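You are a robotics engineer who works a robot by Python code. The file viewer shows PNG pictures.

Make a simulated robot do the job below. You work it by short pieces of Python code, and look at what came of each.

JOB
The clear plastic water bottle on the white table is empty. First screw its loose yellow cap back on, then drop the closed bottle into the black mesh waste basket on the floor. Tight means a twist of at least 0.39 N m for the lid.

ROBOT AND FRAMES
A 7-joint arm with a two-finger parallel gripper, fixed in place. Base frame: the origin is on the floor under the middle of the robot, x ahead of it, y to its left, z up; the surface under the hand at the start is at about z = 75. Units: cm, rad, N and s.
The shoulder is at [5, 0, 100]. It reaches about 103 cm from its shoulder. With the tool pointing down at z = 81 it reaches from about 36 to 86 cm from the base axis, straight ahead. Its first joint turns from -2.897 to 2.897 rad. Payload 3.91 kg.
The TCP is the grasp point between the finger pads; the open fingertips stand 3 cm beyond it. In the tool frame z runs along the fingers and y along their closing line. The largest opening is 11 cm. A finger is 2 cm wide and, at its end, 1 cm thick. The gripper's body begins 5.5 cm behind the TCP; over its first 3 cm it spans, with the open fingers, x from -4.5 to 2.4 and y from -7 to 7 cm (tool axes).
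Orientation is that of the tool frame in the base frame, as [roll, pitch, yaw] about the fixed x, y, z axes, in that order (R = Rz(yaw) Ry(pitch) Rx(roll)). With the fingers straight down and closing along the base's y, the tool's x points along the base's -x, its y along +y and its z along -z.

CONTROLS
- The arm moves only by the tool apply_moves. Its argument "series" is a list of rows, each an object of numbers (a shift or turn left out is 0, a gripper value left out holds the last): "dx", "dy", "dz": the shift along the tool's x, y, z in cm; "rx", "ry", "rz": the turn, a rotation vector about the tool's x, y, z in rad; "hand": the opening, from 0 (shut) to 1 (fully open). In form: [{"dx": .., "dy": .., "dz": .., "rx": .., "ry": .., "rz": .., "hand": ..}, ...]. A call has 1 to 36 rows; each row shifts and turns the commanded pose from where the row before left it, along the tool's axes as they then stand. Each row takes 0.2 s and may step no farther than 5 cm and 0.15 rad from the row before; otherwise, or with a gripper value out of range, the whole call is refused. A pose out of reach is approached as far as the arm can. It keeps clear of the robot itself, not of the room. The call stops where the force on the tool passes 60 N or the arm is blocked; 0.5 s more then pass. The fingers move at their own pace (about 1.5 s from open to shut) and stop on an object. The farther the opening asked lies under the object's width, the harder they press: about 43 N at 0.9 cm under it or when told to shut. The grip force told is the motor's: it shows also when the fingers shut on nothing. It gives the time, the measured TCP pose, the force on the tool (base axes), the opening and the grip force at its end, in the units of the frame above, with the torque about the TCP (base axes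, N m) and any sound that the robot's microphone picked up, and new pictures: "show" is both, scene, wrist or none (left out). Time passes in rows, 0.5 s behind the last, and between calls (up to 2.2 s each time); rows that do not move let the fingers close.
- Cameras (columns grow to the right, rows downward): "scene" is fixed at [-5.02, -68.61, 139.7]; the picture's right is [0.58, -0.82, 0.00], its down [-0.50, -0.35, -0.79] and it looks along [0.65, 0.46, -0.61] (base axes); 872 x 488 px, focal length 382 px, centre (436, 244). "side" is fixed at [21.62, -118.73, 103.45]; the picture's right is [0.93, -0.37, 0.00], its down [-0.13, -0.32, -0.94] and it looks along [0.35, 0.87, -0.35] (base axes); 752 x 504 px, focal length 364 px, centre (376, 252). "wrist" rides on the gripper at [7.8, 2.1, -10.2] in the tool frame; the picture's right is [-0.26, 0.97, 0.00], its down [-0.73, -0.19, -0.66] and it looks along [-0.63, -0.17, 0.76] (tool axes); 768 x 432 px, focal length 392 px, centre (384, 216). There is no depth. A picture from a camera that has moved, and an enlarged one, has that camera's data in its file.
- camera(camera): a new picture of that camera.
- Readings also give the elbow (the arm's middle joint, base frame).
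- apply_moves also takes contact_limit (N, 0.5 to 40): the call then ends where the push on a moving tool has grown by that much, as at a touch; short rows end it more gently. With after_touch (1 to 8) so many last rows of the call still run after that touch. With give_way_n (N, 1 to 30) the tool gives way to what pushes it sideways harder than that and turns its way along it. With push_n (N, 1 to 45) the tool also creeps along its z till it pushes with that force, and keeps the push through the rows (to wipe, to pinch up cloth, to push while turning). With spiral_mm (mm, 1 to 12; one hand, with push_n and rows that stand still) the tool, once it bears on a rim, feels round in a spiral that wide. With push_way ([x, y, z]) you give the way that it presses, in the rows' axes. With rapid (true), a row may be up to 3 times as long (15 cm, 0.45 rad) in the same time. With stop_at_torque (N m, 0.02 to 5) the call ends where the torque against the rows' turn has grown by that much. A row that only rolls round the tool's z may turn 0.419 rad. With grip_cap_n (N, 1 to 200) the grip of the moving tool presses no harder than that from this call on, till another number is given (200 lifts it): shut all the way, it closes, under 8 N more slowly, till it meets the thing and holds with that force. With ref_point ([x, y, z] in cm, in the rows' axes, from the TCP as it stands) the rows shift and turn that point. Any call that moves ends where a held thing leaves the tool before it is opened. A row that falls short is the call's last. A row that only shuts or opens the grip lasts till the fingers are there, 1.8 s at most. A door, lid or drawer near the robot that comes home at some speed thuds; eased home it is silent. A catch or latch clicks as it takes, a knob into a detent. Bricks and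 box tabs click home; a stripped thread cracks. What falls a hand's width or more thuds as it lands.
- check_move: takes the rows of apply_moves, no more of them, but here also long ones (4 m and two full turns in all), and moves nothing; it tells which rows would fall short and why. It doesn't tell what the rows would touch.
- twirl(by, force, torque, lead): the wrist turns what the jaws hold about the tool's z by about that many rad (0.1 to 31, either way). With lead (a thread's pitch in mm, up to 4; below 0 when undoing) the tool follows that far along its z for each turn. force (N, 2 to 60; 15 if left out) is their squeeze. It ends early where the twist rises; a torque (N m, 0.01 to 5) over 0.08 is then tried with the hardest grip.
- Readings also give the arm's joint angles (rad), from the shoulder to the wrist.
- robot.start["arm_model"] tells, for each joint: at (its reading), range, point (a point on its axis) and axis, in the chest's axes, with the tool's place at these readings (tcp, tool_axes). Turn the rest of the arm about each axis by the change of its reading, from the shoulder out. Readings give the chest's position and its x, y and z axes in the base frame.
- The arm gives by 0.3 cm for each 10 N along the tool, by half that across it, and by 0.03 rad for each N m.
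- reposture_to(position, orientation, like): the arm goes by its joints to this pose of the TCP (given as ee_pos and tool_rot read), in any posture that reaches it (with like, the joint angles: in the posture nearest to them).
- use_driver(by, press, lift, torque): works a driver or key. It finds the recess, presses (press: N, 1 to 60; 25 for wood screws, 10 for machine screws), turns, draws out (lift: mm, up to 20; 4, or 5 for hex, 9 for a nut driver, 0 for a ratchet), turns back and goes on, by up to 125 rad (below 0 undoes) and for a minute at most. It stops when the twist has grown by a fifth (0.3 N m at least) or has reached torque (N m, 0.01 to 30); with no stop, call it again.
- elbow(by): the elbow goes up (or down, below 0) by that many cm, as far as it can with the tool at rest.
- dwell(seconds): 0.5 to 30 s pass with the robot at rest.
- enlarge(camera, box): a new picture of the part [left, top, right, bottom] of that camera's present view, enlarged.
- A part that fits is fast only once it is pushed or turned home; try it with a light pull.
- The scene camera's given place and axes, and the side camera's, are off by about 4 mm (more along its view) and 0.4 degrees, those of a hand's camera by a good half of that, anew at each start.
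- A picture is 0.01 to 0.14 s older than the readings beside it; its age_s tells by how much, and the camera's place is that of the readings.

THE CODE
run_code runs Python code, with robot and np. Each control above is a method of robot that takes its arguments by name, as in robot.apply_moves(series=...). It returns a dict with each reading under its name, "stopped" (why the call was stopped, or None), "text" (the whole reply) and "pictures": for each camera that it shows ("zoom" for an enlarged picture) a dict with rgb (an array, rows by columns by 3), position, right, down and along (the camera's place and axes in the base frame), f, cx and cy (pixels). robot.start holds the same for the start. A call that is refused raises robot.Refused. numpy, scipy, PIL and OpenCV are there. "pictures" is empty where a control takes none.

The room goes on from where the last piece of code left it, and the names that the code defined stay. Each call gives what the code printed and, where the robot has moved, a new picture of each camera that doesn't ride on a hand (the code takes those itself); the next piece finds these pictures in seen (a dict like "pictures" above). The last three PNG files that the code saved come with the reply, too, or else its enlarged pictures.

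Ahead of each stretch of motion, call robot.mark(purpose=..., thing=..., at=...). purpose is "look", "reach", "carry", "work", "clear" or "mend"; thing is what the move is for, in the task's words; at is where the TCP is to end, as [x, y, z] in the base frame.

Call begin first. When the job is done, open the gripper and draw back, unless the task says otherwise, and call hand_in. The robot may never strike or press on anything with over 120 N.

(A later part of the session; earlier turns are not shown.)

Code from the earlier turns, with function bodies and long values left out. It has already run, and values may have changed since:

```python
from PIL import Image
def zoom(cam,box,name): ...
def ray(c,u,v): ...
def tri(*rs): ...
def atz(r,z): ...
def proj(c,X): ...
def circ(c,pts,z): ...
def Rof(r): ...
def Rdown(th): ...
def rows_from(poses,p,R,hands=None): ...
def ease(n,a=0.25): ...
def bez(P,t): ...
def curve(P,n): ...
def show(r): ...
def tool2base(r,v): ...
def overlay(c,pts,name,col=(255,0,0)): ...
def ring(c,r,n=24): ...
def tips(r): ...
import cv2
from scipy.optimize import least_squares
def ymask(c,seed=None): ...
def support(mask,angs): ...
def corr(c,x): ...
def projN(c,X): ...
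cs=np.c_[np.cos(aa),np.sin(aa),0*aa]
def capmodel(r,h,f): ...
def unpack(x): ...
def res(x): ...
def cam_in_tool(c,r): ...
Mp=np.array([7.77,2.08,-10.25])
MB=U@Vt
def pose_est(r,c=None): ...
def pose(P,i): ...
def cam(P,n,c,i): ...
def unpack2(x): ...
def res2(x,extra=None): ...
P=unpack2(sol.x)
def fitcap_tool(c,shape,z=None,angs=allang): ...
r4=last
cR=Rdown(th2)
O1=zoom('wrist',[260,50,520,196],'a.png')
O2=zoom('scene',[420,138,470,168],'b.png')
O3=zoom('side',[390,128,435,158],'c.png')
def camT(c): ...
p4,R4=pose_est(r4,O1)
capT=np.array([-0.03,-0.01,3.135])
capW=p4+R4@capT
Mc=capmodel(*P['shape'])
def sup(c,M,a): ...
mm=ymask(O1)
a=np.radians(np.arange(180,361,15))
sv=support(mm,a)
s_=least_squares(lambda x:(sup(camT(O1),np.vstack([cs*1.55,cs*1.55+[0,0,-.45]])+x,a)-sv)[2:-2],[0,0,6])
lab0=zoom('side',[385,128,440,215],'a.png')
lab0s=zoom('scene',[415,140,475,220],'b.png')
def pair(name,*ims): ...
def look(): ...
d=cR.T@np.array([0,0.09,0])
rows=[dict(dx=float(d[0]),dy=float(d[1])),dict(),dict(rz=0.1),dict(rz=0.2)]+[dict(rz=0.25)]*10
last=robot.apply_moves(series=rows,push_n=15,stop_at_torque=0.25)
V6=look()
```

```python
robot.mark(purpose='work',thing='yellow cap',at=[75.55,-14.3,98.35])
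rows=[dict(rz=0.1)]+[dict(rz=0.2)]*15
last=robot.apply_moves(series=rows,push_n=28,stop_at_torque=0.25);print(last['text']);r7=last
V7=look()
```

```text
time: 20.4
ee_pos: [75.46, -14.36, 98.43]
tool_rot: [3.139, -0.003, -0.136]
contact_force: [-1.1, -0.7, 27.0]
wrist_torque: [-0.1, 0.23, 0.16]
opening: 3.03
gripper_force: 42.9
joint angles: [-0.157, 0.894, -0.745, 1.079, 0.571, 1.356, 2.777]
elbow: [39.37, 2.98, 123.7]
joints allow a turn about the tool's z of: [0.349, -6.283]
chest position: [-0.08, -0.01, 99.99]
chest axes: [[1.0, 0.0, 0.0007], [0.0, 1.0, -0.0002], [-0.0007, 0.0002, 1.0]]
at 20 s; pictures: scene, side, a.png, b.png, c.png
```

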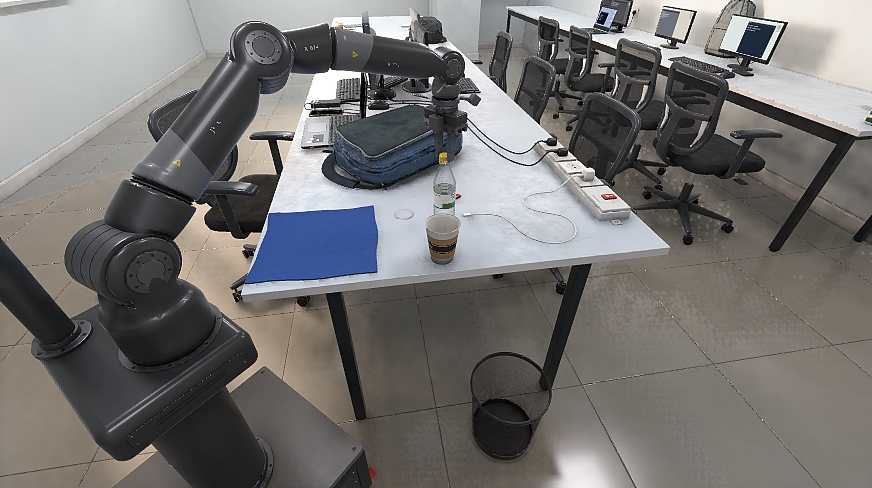

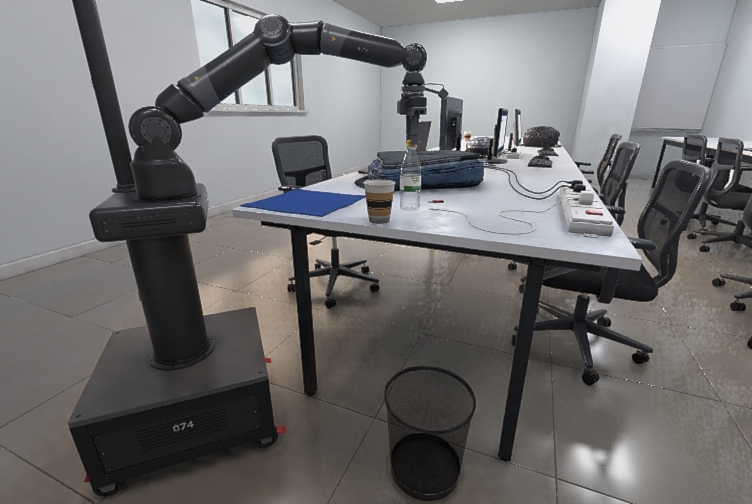

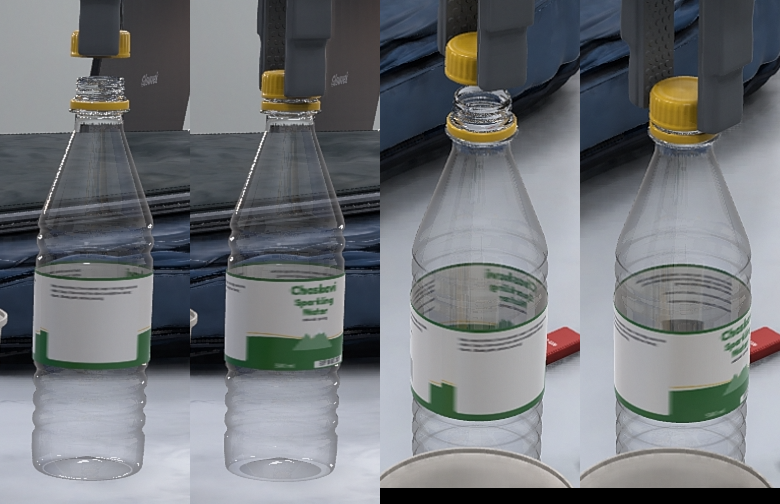

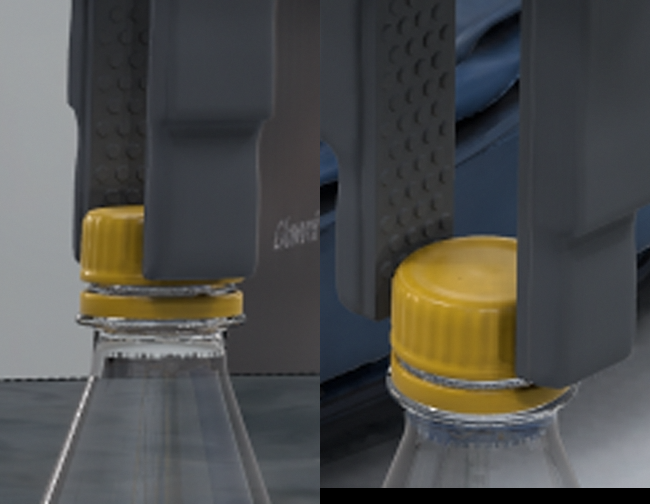

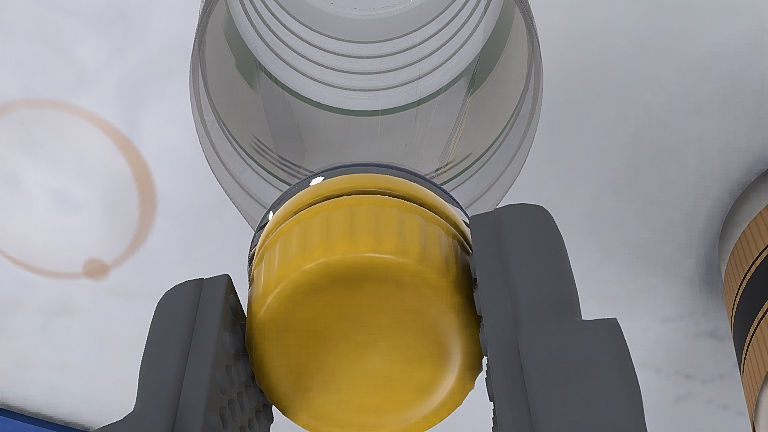

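```python
last=robot.dwell(seconds=0.5);print(last['text'])
zoom('scene',[235,190,395,290],'a.png');zoom('side',[230,180,370,230],'b.png');zoom('side',[390,185,435,215],'c.png');
```

```text
time: 20.9
ee_pos: [75.46, -14.36, 98.43]
tool_rot: [3.14, -0.004, -0.14]
contact_force: [-1.0, -0.4, 28.0]
mean force: [-0.27, -0.54, 27.43]
wrist_torque: [-0.01, 0.16, 0.04]
opening: 3.03
gripper_force: 43.0
joint angles: [-0.159, 0.894, -0.745, 1.079, 0.572, 1.358, 2.782]
elbow: [39.68, 2.66, 124.21]
chest position: [-0.08, -0.01, 99.99]
chest axes: [[1.0, 0.0, 0.0007], [0.0, 1.0, -0.0001], [-0.0007, 0.0001, 1.0]]
at 21 s; pictures: scene, side, a.png, b.png, c.png
```

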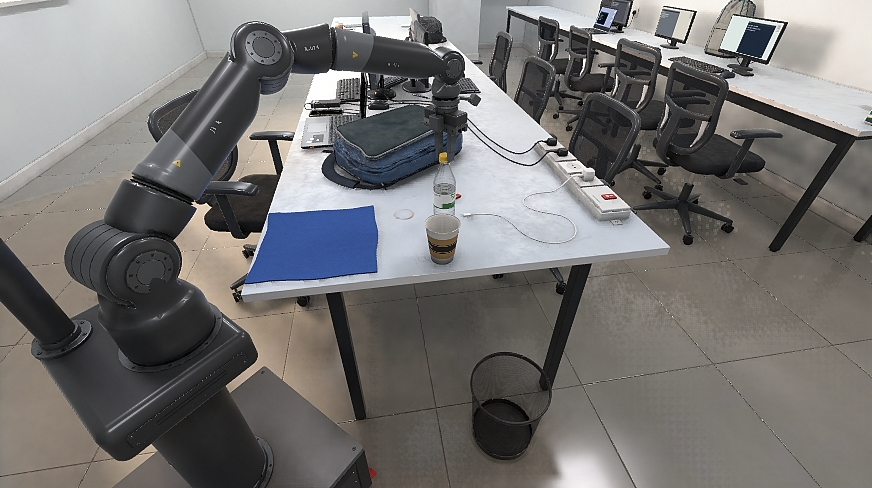

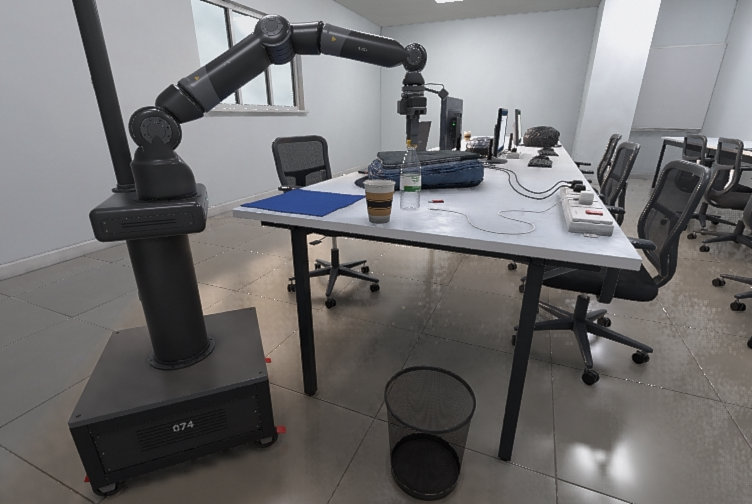

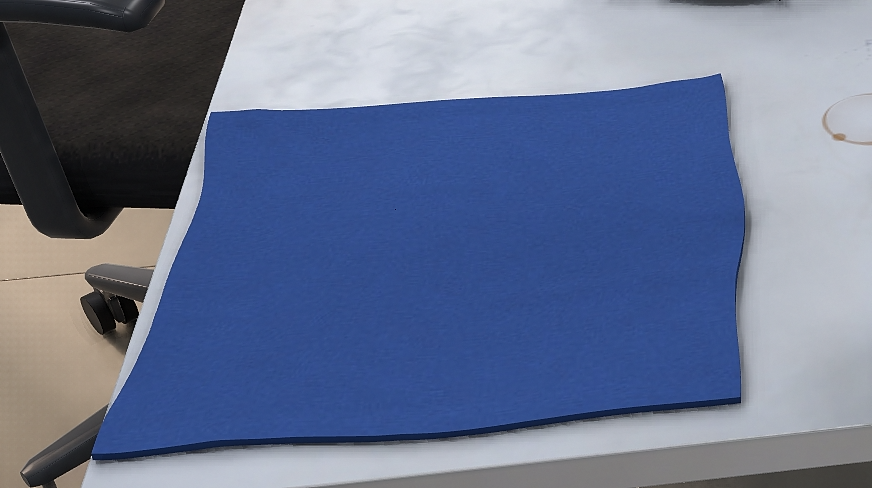

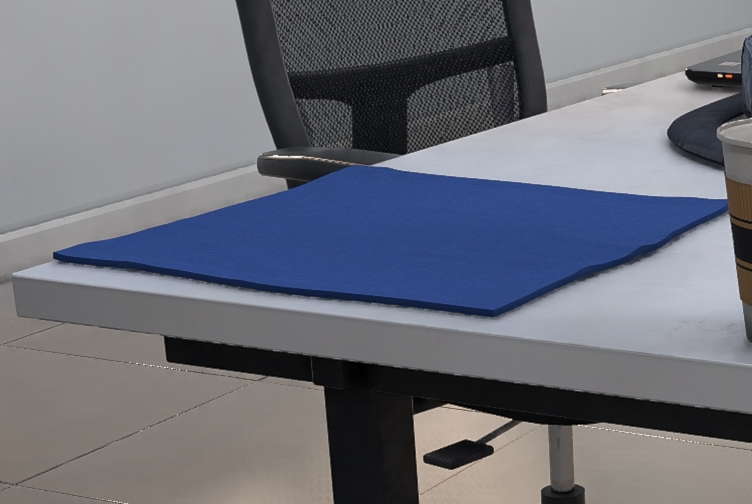

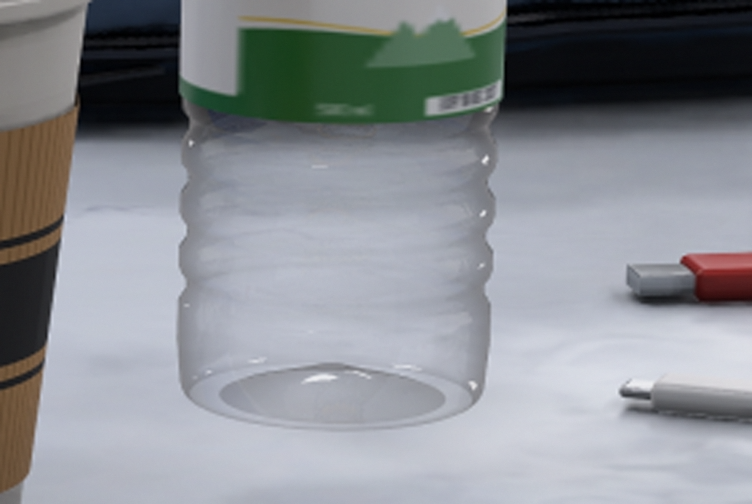

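```python
robot.mark(purpose='work',thing='yellow cap',at=[75.5,-14.35,98.35])
last=robot.apply_moves(series=[dict(dz=0.25),dict(dz=0.25),dict(dz=0.2)]);print(last['text']);r8=last
V8=look()
print(robot.check_move(series=[dict(rz=0.07)]*8)['text'])
```

```text
time: 21.6
ee_pos: [75.41, -14.39, 98.42]
tool_rot: [3.141, -0.007, -0.14]
contact_force: [-0.7, 0.2, 41.3]
wrist_torque: [0.02, 0.22, 0.02]
opening: 3.03
gripper_force: 42.8
joint angles: [-0.159, 0.892, -0.745, 1.084, 0.572, 1.353, 2.78]
elbow: [39.84, 2.91, 123.88]
joints allow a turn about the tool's z of: [0.349, -6.283]
chest position: [-0.09, 0.07, 99.97]
chest axes: [[1.0, 0.0, 0.001], [0.0, 1.0, -0.0002], [-0.001, 0.0002, 1.0]]
every row is in reach
at 22 s; pictures: scene, side, a.png, b.png, c.png
```

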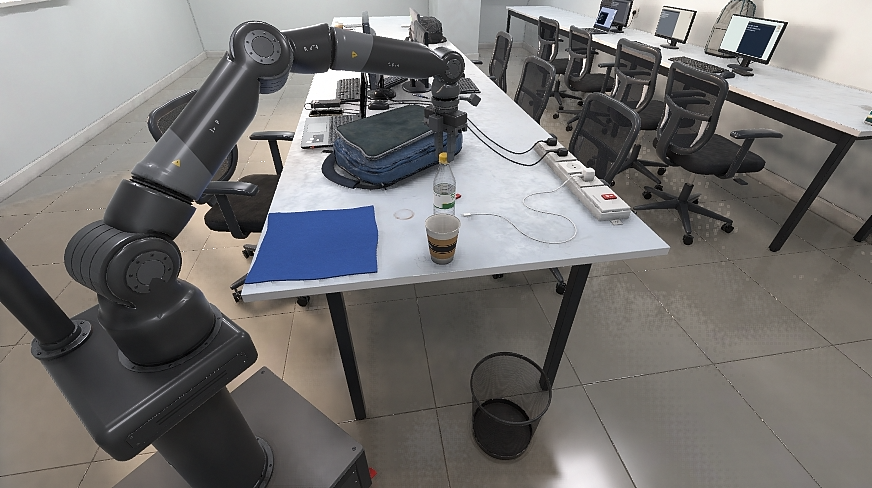

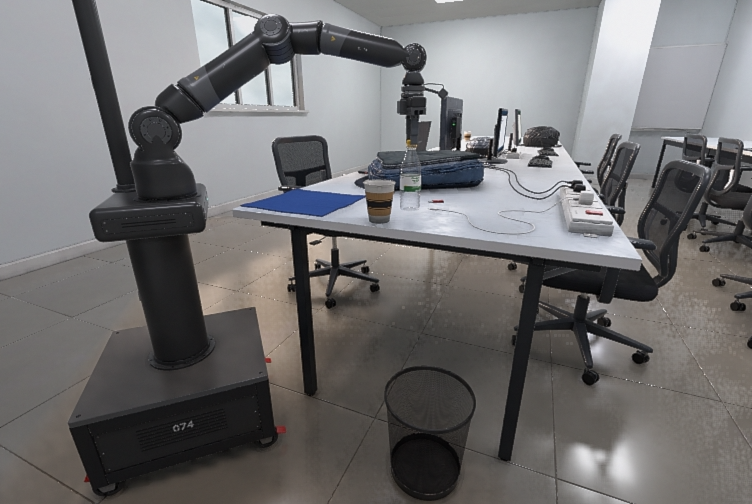

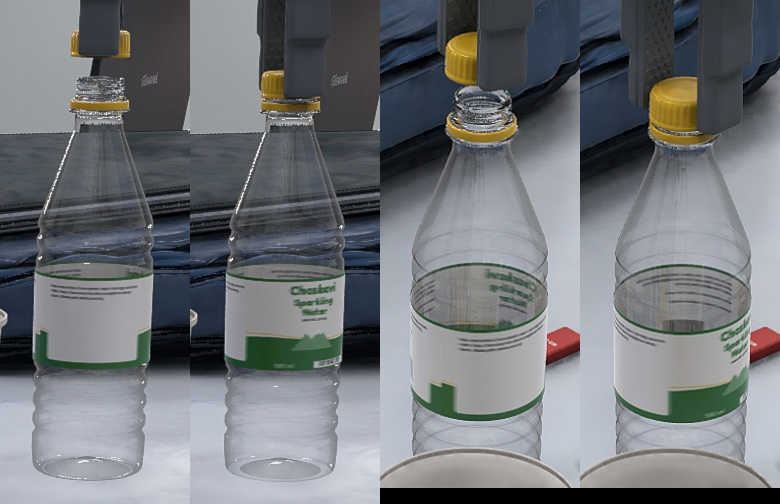

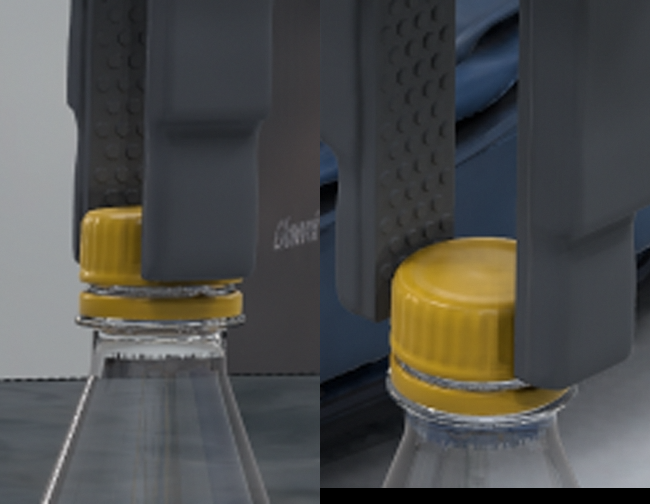

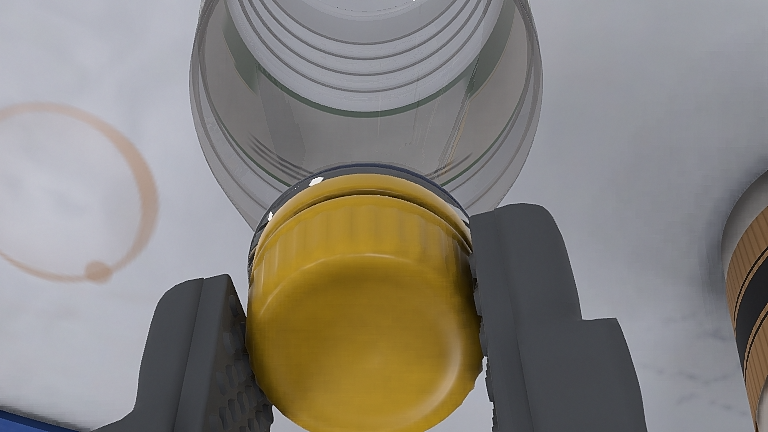

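```python
rows=[dict(dz=0.3),dict(dz=0.25)]+[dict(rz=0.06)]*6
last=robot.apply_moves(series=rows,stop_at_torque=0.44);print(last['text']);r9=last
lab0_,lab0s_=lab0,lab0s
lab0,lab0s=V8[0],V8[1]
V9=look()
```

```text
time: 24.4
ee_pos: [75.53, -14.32, 98.3]
tool_rot: [-3.141, -0.016, -0.487]
contact_force: [-0.4, -0.7, 50.3]
wrist_torque: [0.03, 0.04, 0.26]
opening: 3.02
gripper_force: 43.2
joint angles: [-0.269, 1.0, -1.047, 1.091, 0.829, 1.431, 3.011]
elbow: [40.93, 6.43, 120.86]
joints allow a turn about the tool's z of: [0.0, -6.283]
chest position: [-0.11, 0.08, 99.97]
chest axes: [[1.0, 0.0, 0.0013], [0.0, 1.0, -0.0003], [-0.0013, 0.0003, 1.0]]
at 24 s; pictures: scene, side, a.png, b.png, c.png
```

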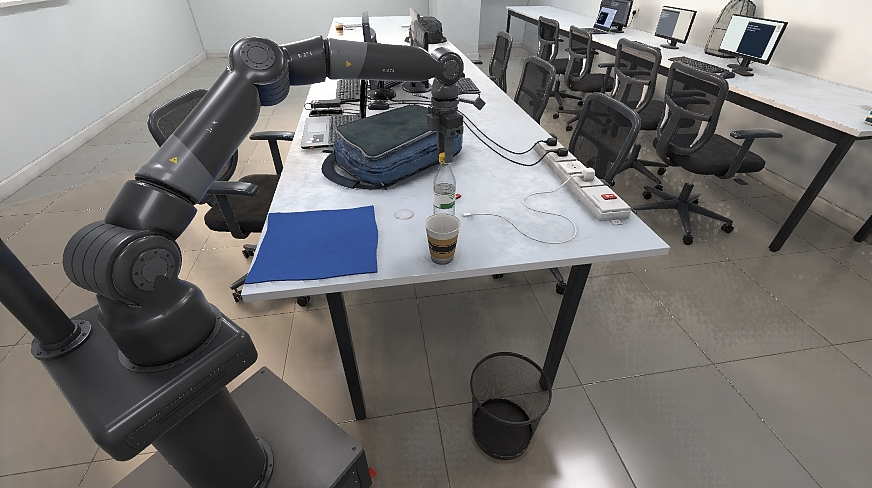

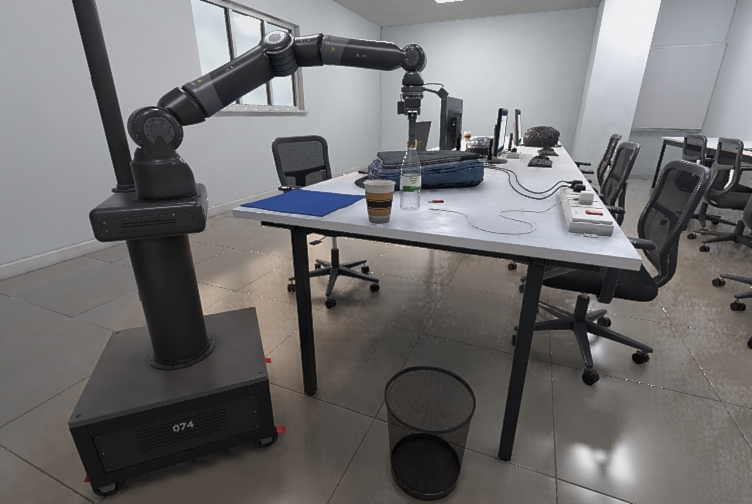

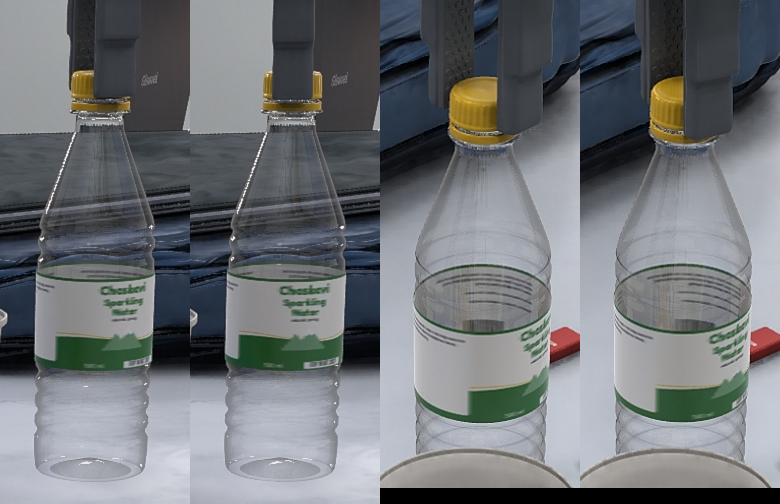

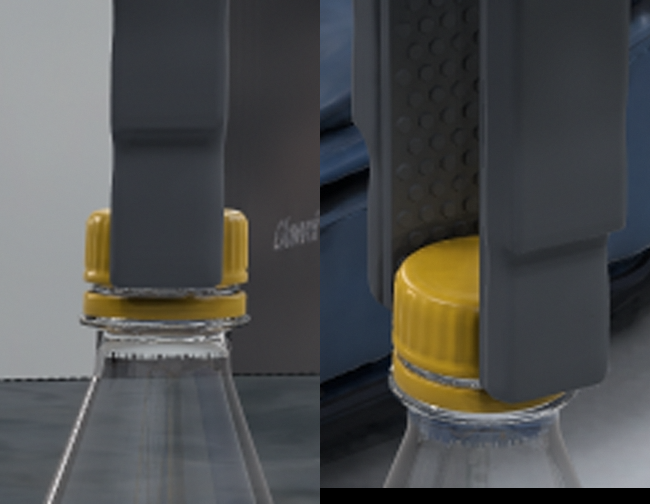

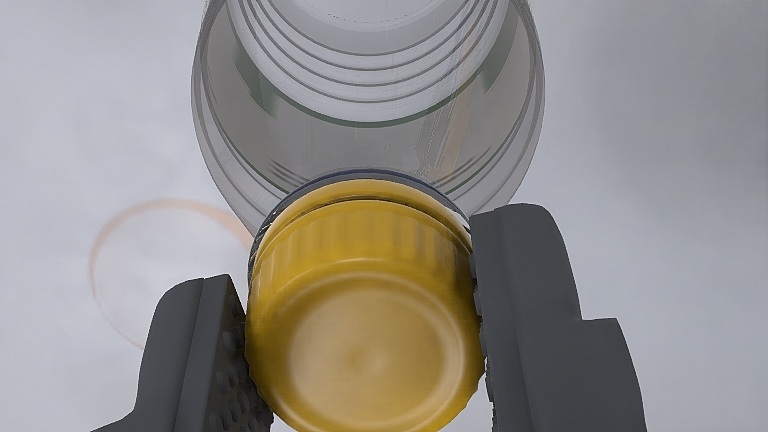

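```python
Sc=corr(seen['scene'],P['scene']);Sd=corr(seen['side'],P['side'])
for nm,uv in dict(c1=(247,281),c2=(377,271),c3=(374,206),c4=(269,213),strap1=(322,168),strap2=(335,183),strap3=(355,189),bag=(385,188),bag2=(440,172)).items(): print(nm,atz(ray(Sc,*uv),75.4))
print('edge',atz(ray(Sc,243,291),75),atz(ray(Sc,669,247),75),atz(ray(Sd,233,210),75),atz(ray(Sd,641,259),75))
thc=np.radians(150)-6.26
cp=np.array([75.61,-14.18,95.9]);cR=Rdown(thc)
th3=np.radians(-90)
tgt=np.array([49.0,5.0,100.8])
up=[cp+[0,0,z] for z in (0.8,1.8,3.0,4.3)]
n=16
pts,s=curve([up[-1],up[-1]+[-1,0.7,3.5],[62,-4.5,104.5],[49.5,4.6,104],tgt],n)
u=ease(n,0.15)
poses=[(q,cR) for q in up]+[(q,Rdown(thc+(th3-thc)*ui)) for q,ui in zip(pts,u)]
rows=rows_from(poses,cp,cR)
for q,_ in poses: print(q)
print(max(abs(r['rz']) for r in rows),robot.check_move(series=rows)['text'])
```

```text
c1 [24.882  9.892 75.4  ]
c2 [ 46.294 -13.757  75.4  ]
c3 [69.254  8.47  75.4  ]
c4 [47.165 32.319 75.4  ]
strap1 [78.121 43.176 75.4  ]
strap2 [72.728 30.267 75.4  ]
strap3 [73.718 21.417 75.4  ]
bag [80.239 13.477 75.4  ]
bag2 [101.269   4.954  75.4  ]
edge [22.426  7.979 75.   ] [101.207 -72.745  75.   ] [21.596  6.132 75.   ] [100.83  -73.053  75.   ]
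[ 75.61 -14.18  96.7 ]
[ 75.61 -14.18  97.7 ]
[ 75.61 -14.18  98.9 ]
[ 75.61 -14.18 100.2 ]
[ 75.293 -13.956 100.798]
[ 74.372 -13.302 101.561]
[ 72.826 -12.2   102.253]
[ 70.753 -10.718 102.816]
[ 68.652  -9.214 103.187]
[ 66.541  -7.699 103.436]
[ 64.424  -6.179 103.592]
[ 62.306  -4.655 103.671]
[ 60.188  -3.128 103.676]
[ 58.072  -1.601 103.604]
[ 55.961  -0.074 103.445]
[ 53.859   1.45  103.171]
[ 51.78    2.961 102.719]
[ 50.219   4.099 102.125]
[ 49.284   4.787 101.412]
[ 49.    5.  100.8]
0.14517825667385156 every row is in reach
at 24 s; pictures: scene, side
```

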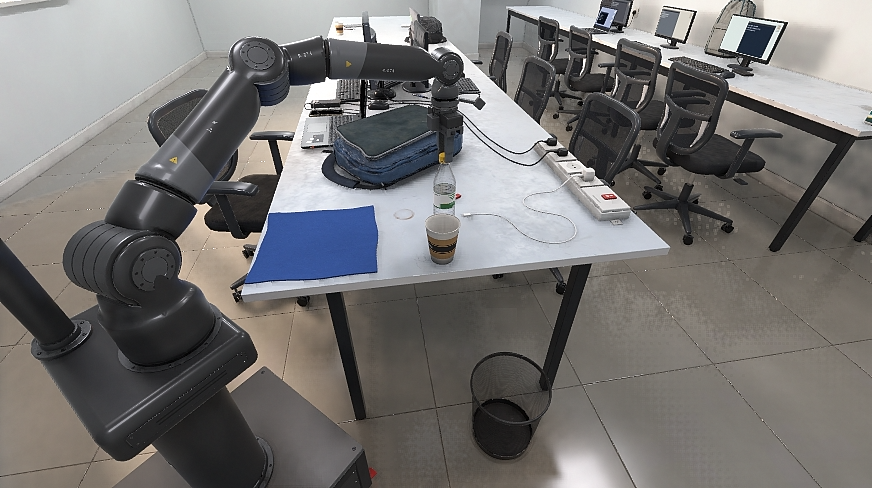

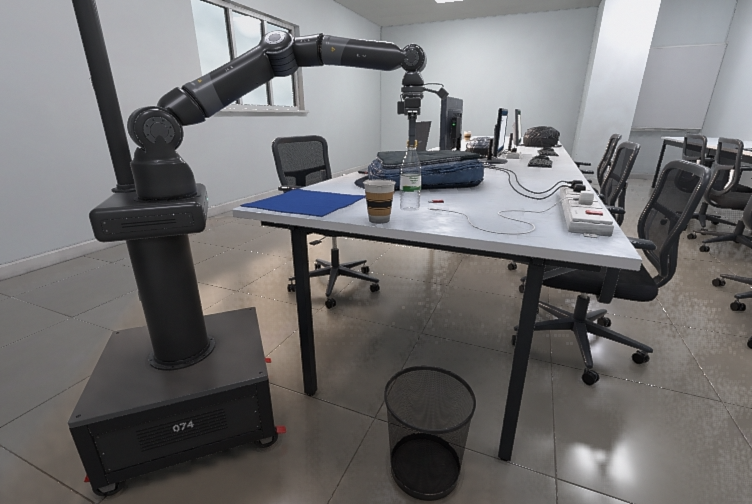

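```python
cloth0=robot.enlarge(camera='scene',box=[235,160,415,290])['pictures']['zoom']
robot.mark(purpose='carry',thing='water bottle (onto the blue cloth, for grip while tightening)',at=tgt.tolist())
last=robot.apply_moves(series=rows,show='wrist');print(last['text']);r10=last;cp=tgt;cR=Rdown(th3)
Image.fromarray(last['pictures']['wrist']['rgb']).save('c.png')
T1=zoom('side',[260,125,350,215],'a.png');T2=zoom('scene',[235,160,415,290],'b.png')
```

```text
time: 28.8
ee_pos: [48.77, 4.81, 100.81]
tool_rot: [3.139, -0.001, 1.566]
contact_force: [0.7, 0.4, -0.4]
wrist_torque: [0.0, -0.01, 0.0]
opening: 3.02
gripper_force: 42.5
joint angles: [-1.059, 0.234, -1.061, 2.063, 0.246, 0.976, 1.443]
elbow: [13.86, 8.48, 140.31]
joints allow a turn about the tool's z of: [2.443, -4.538]
chest position: [0.01, 0.01, 100.01]
chest axes: [[1.0, 0.0, -0.0001], [0.0, 1.0, -0.0001], [0.0001, 0.0001, 1.0]]
at 29 s; pictures: scene, side, c.png, a.png, b.png
```

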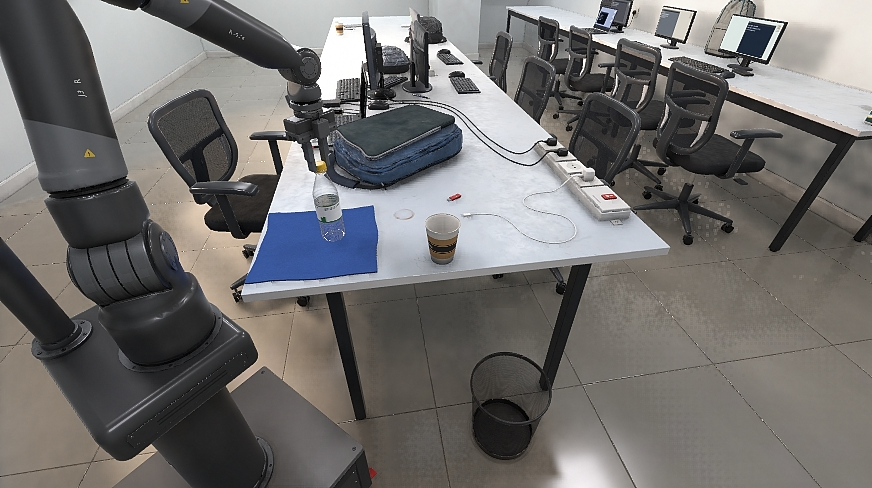

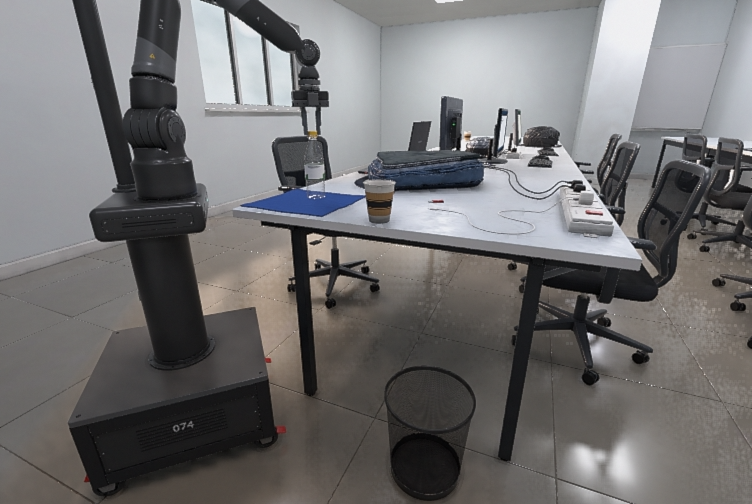

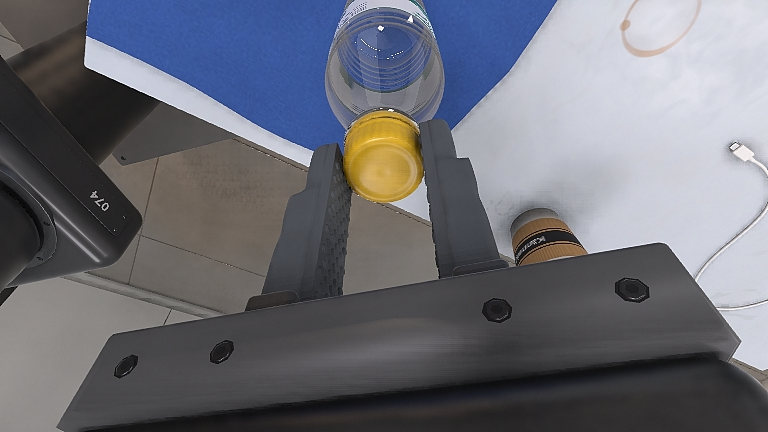

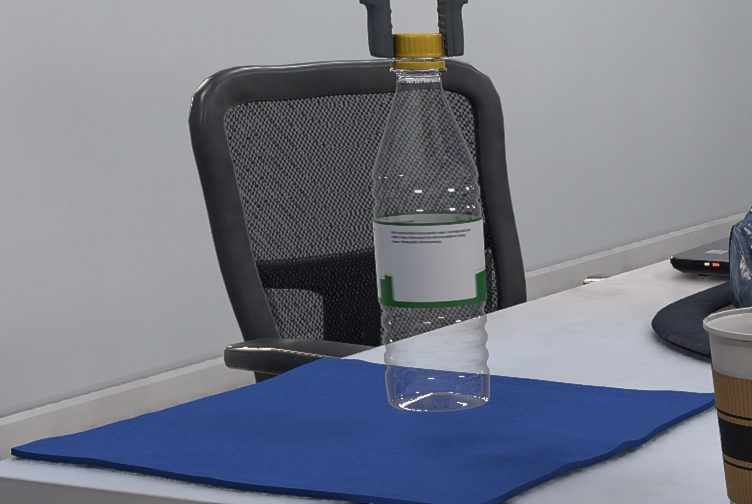

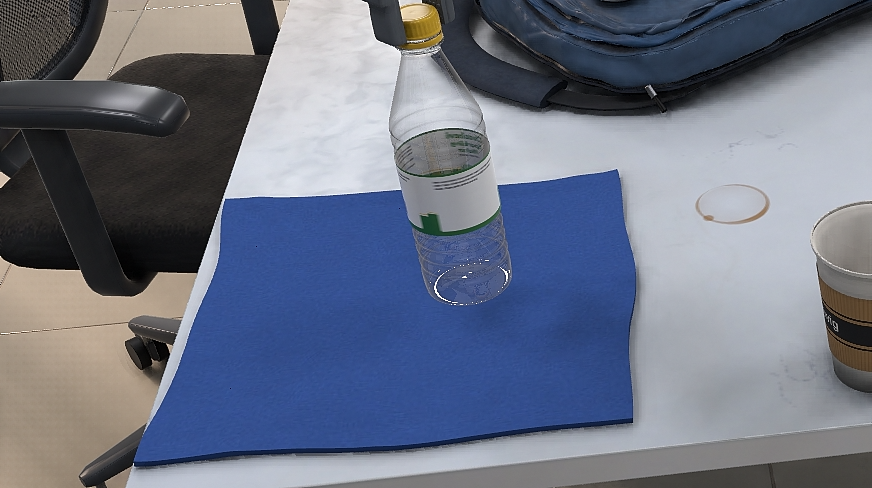

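```python
robot.mark(purpose='work',thing='water bottle and yellow cap (press onto the cloth)',at=[48.8,4.8,98.6])
rows=[dict(dz=0.7),dict(dz=0.6),dict(dz=0.4)]+[dict()]*5
last=robot.apply_moves(series=rows,push_n=38,show='wrist');print(last['text']);r11=last
U0=zoom('wrist',[260,0,520,196],'c.png')
U1=zoom('side',[260,125,350,215],'a.png');U2=zoom('scene',[235,160,415,290],'b.png')
```

```text
time: 30.7
ee_pos: [49.02, 4.69, 98.4]
tool_rot: [3.137, -0.009, 1.573]
contact_force: [-0.2, 0.1, 30.4]
mean force: [-0.85, 0.09, 35.46]
wrist_torque: [0.21, 0.17, -0.03]
opening: 3.02
gripper_force: 42.8
joint angles: [-1.002, 0.278, -1.021, 2.087, 0.307, 0.927, 1.379]
elbow: [15.21, 9.5, 139.72]
joints allow a turn about the tool's z of: [2.443, -4.712]
chest position: [-0.04, 0.0, 100.01]
chest axes: [[1.0, 0.0, 0.0006], [0.0, 1.0, 0.0], [-0.0006, 0.0, 1.0]]
at 31 s; pictures: scene, side, c.png, a.png, b.png
```

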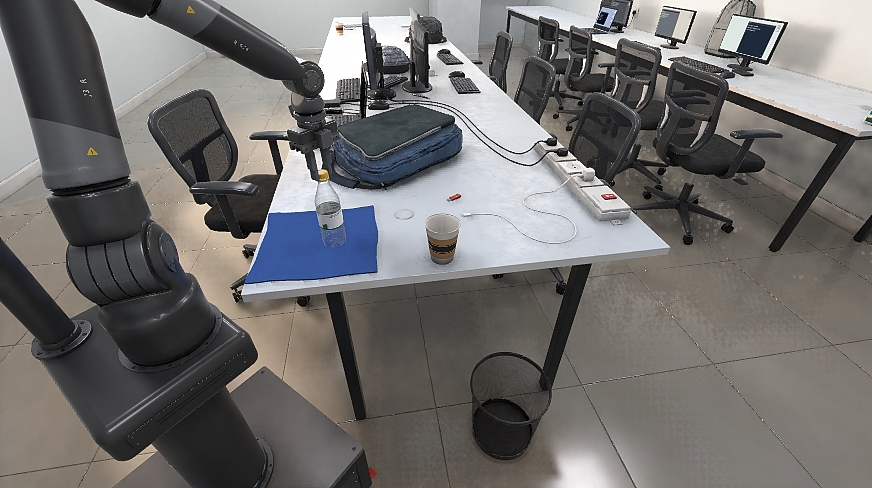

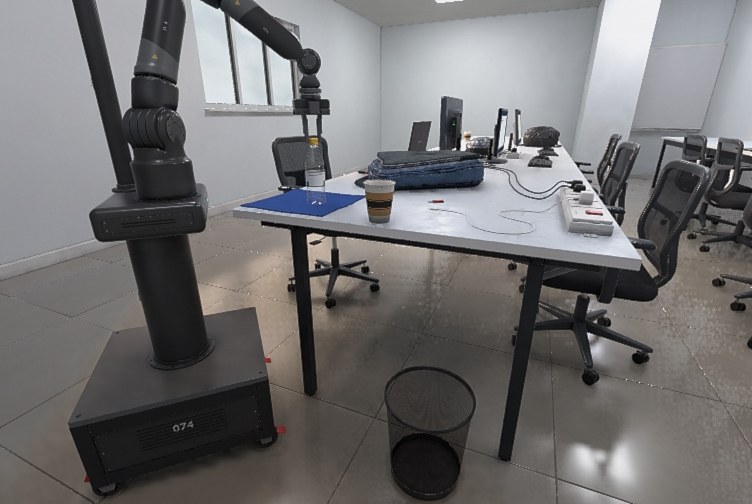

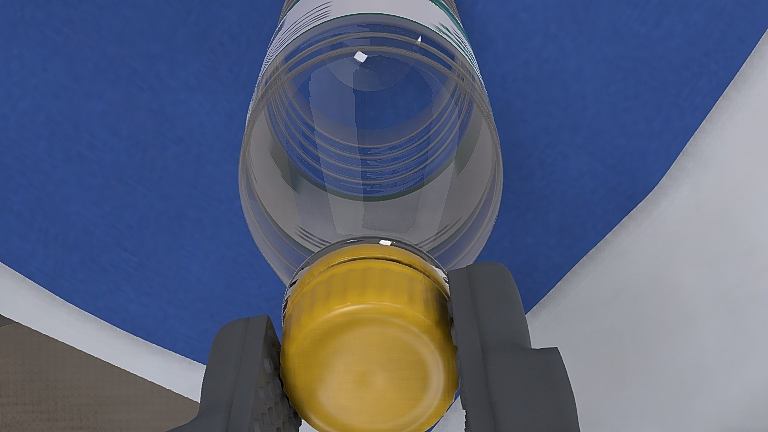

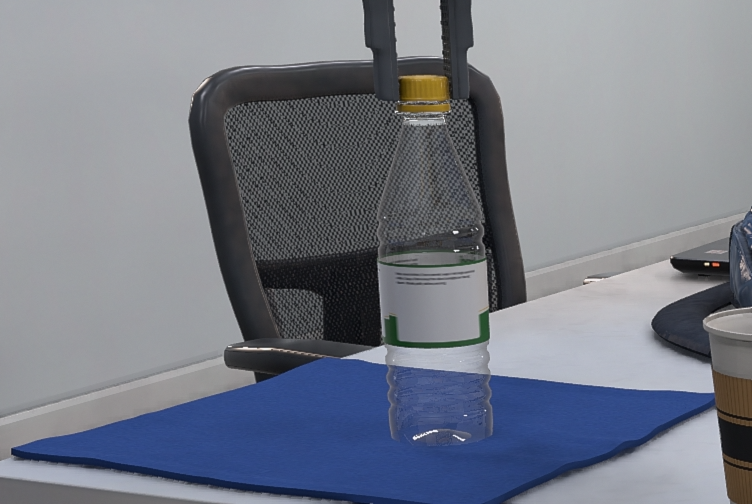

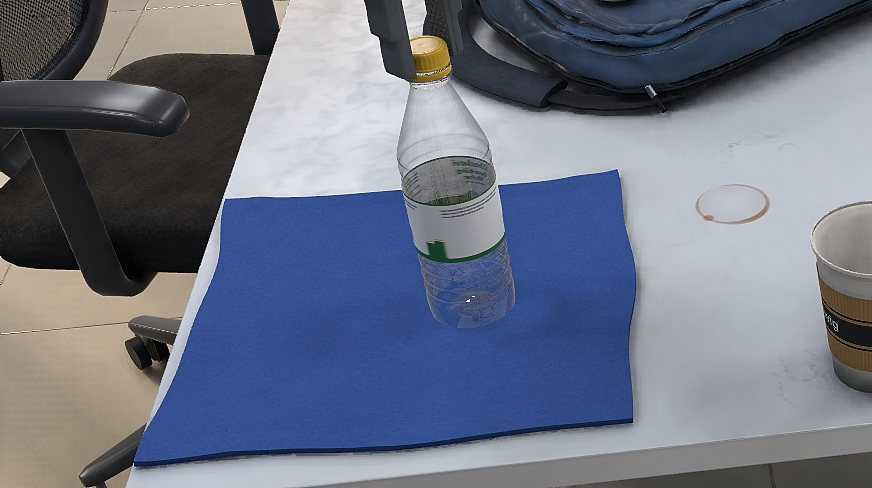

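```python
robot.mark(purpose='work',thing='yellow cap',at=[49.0,4.7,98.35])
rows=[dict(),dict()]+[dict(rz=0.07)]*7
last=robot.apply_moves(series=rows,push_n=45,stop_at_torque=0.46,show='wrist');print(last['text']);r12=last
X0=zoom('wrist',[260,0,520,196],'c.png')
X1=zoom('side',[260,125,350,215],'a.png');X2=zoom('scene',[235,160,415,290],'b.png')
```

```text
time: 33.7
ee_pos: [49.31, 4.69, 98.34]
tool_rot: [3.134, -0.005, 1.087]
contact_force: [-0.2, -0.9, 49.8]
wrist_torque: [0.05, -0.03, 0.18]
opening: 3.02
gripper_force: 43.2
joint angles: [-1.087, 0.326, -1.133, 2.087, 0.37, 0.939, 1.806]
elbow: [15.4, 11.69, 139.28]
joints allow a turn about the tool's z of: [1.92, -5.061]
chest position: [-0.09, 0.01, 99.97]
chest axes: [[1.0, 0.0, 0.0008], [0.0, 1.0, 0.0], [-0.0008, 0.0, 1.0]]
at 34 s; pictures: scene, side, c.png, a.png, b.png
```

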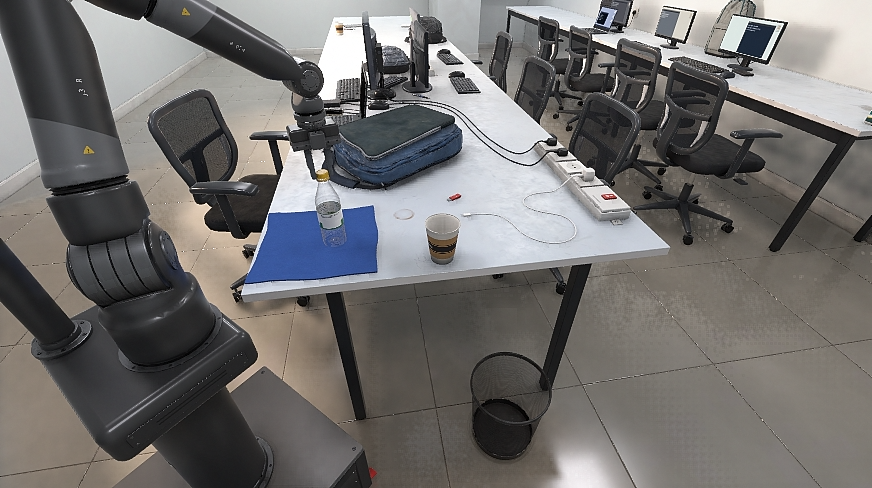

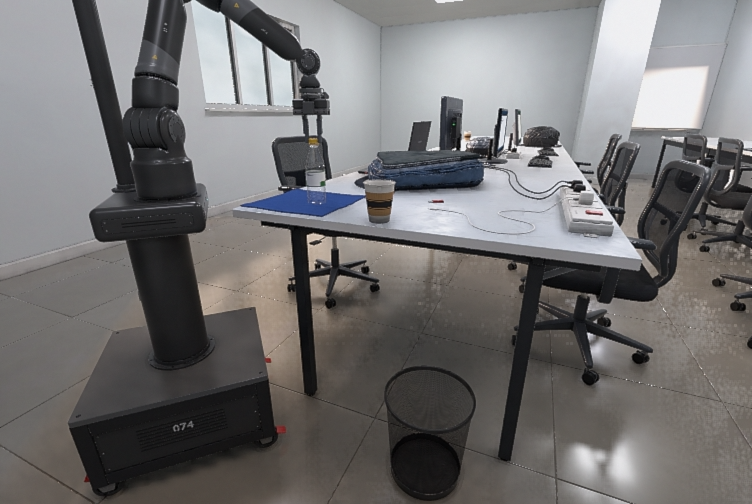

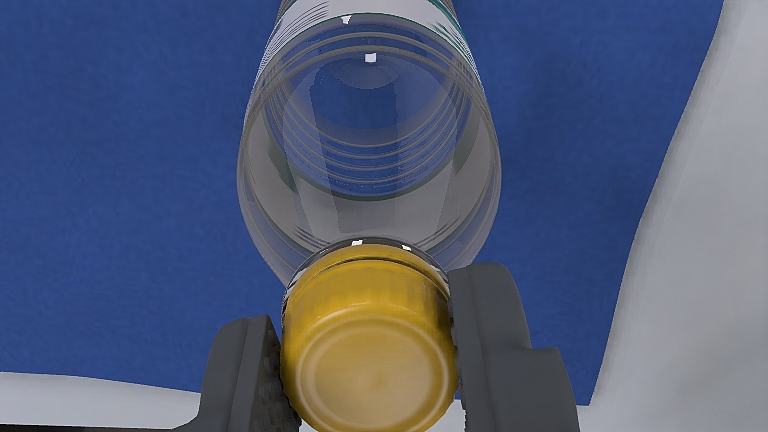

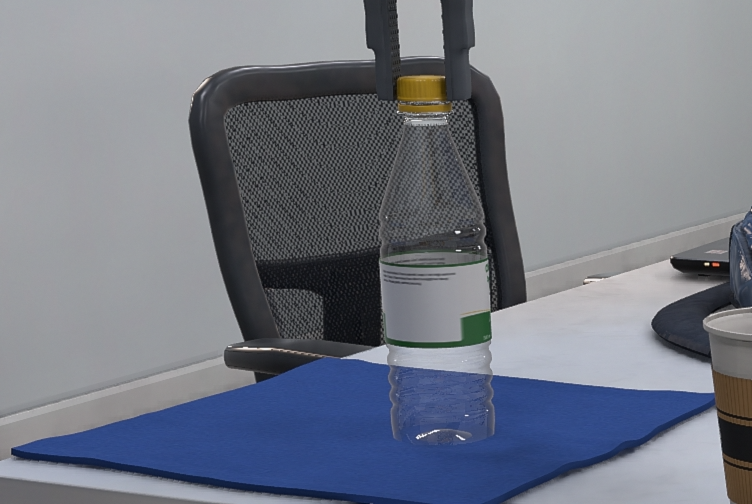

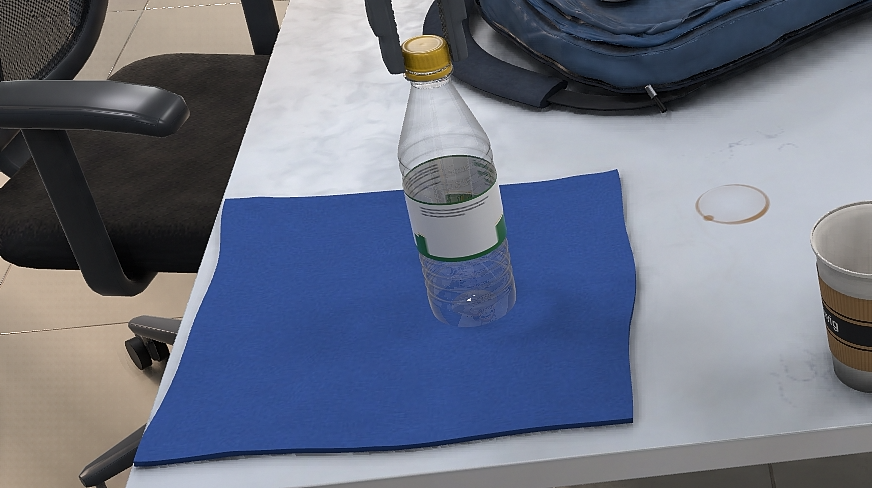

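```python
last=robot.dwell(seconds=0.5);print(last['text'])
def unwrap(c,ctr,zs,r=3.2,az=np.radians(np.arange(0,360,0.5))):
    X=np.array([[ctr[0]+r*np.cos(a),ctr[1]+r*np.sin(a),z] for z in zs for a in az])
    uv=projN(c,X).reshape(len(zs),len(az),2).astype(np.float32)-0.5
    return cv2.remap(c['rgb'],uv[...,0].copy(),uv[...,1].copy(),cv2.INTER_LINEAR)
zs=np.arange(87,80,-0.06)
ims=[]
for c,ctr in ((lab0_,(75.53,-14.27)),(V6[0],(75.53,-14.27)),(V8[0],(75.53,-14.3)),(V9[0],(75.53,-14.3)),(U1,(49.05,4.75)),(X1,(49.2,4.7))):
    ims.append(unwrap(corr(c,P['side']),ctr,zs,az=np.radians(np.arange(170,330,0.2))))
Image.fromarray(np.vstack(ims)).save('a.png')
pair('b.png',U0['rgb'][:,220:520],X0['rgb'][:,220:520])
```

```text
time: 34.4
ee_pos: [49.31, 4.69, 98.34]
tool_rot: [3.135, -0.006, 1.084]
contact_force: [-0.5, 0.8, 45.2]
mean force: [0.04, 0.55, 45.11]
wrist_torque: [0.09, 0.04, 0.08]
opening: 3.02
gripper_force: 43.0
joint angles: [-1.089, 0.326, -1.134, 2.087, 0.37, 0.939, 1.812]
elbow: [15.4, 11.69, 139.28]
chest position: [-0.09, 0.01, 99.97]
chest axes: [[1.0, 0.0, 0.0007], [0.0, 1.0, 0.0], [-0.0007, 0.0, 1.0]]
at 34 s; pictures: scene, side, a.png, b.png
```

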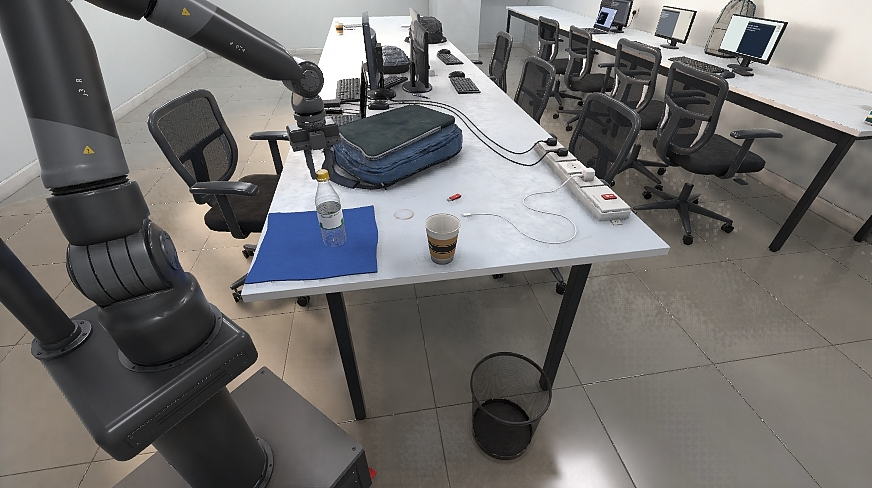

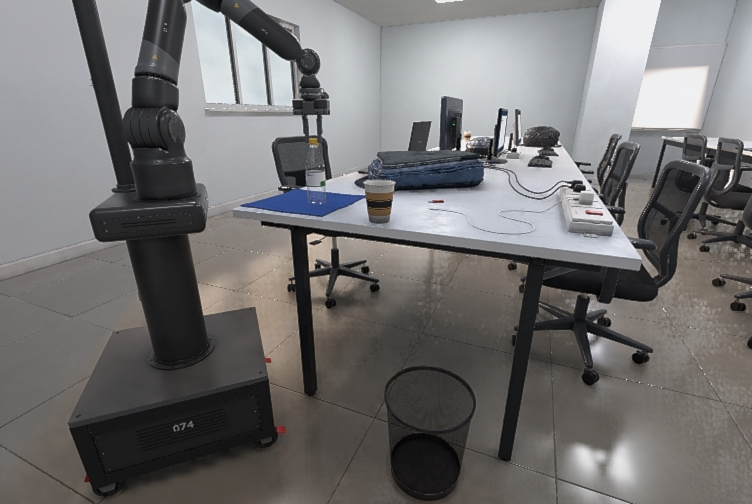

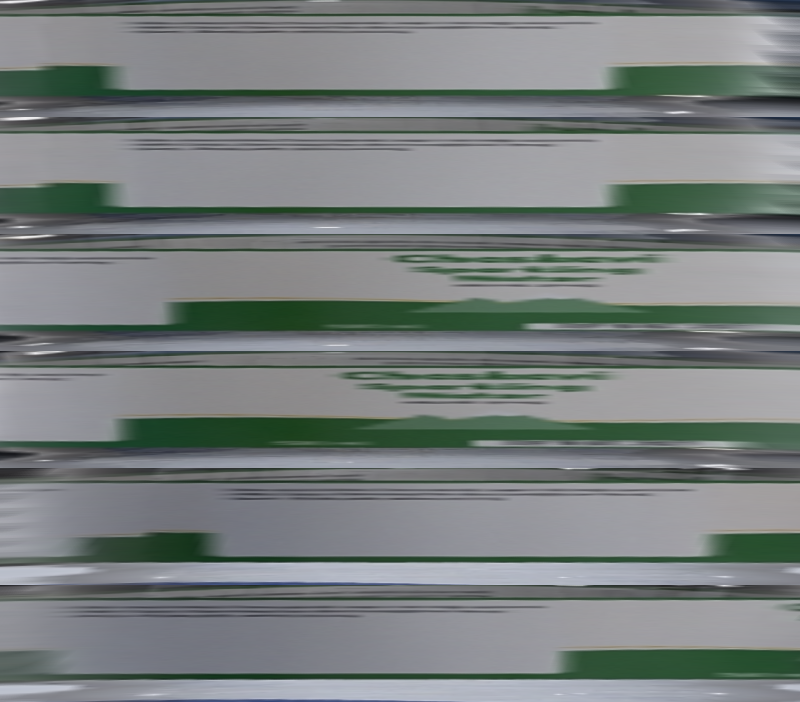

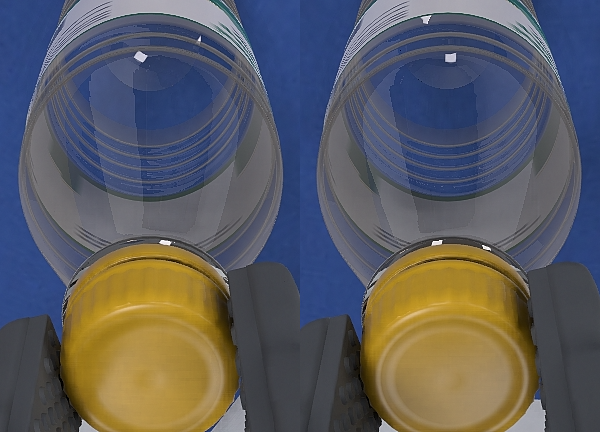

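```python
dif=np.abs(cv2.GaussianBlur(X2['rgb'].astype(np.float32),(0,0),1)-cv2.GaussianBlur(cloth0['rgb'].astype(np.float32),(0,0),1))
Image.fromarray(np.clip(dif*4,0,255).astype(np.uint8)).save('a.png')
robot.mark(purpose='work',thing='yellow cap',at=[49.3,4.7,98.3])
last=robot.apply_moves(series=[dict(dz=0.15),dict(dz=0.12),dict(),dict(),dict()]);print(last['text'])
```

```text
time: 35.4
ee_pos: [49.34, 4.67, 98.33]
tool_rot: [3.137, -0.005, 1.083]
contact_force: [0.2, 1.2, 50.2]
mean force: [-0.43, -0.07, 50.62]
wrist_torque: [0.03, 0.11, 0.07]
opening: 3.02
gripper_force: 43.2
joint angles: [-1.087, 0.328, -1.133, 2.086, 0.372, 0.939, 1.81]
elbow: [15.4, 11.69, 139.28]
joints allow a turn about the tool's z of: [1.92, -5.061]
chest position: [-0.1, 0.01, 99.97]
chest axes: [[1.0, 0.0, 0.0009], [0.0, 1.0, 0.0], [-0.0009, 0.0, 1.0]]
at 35 s; pictures: scene, side, a.png
```

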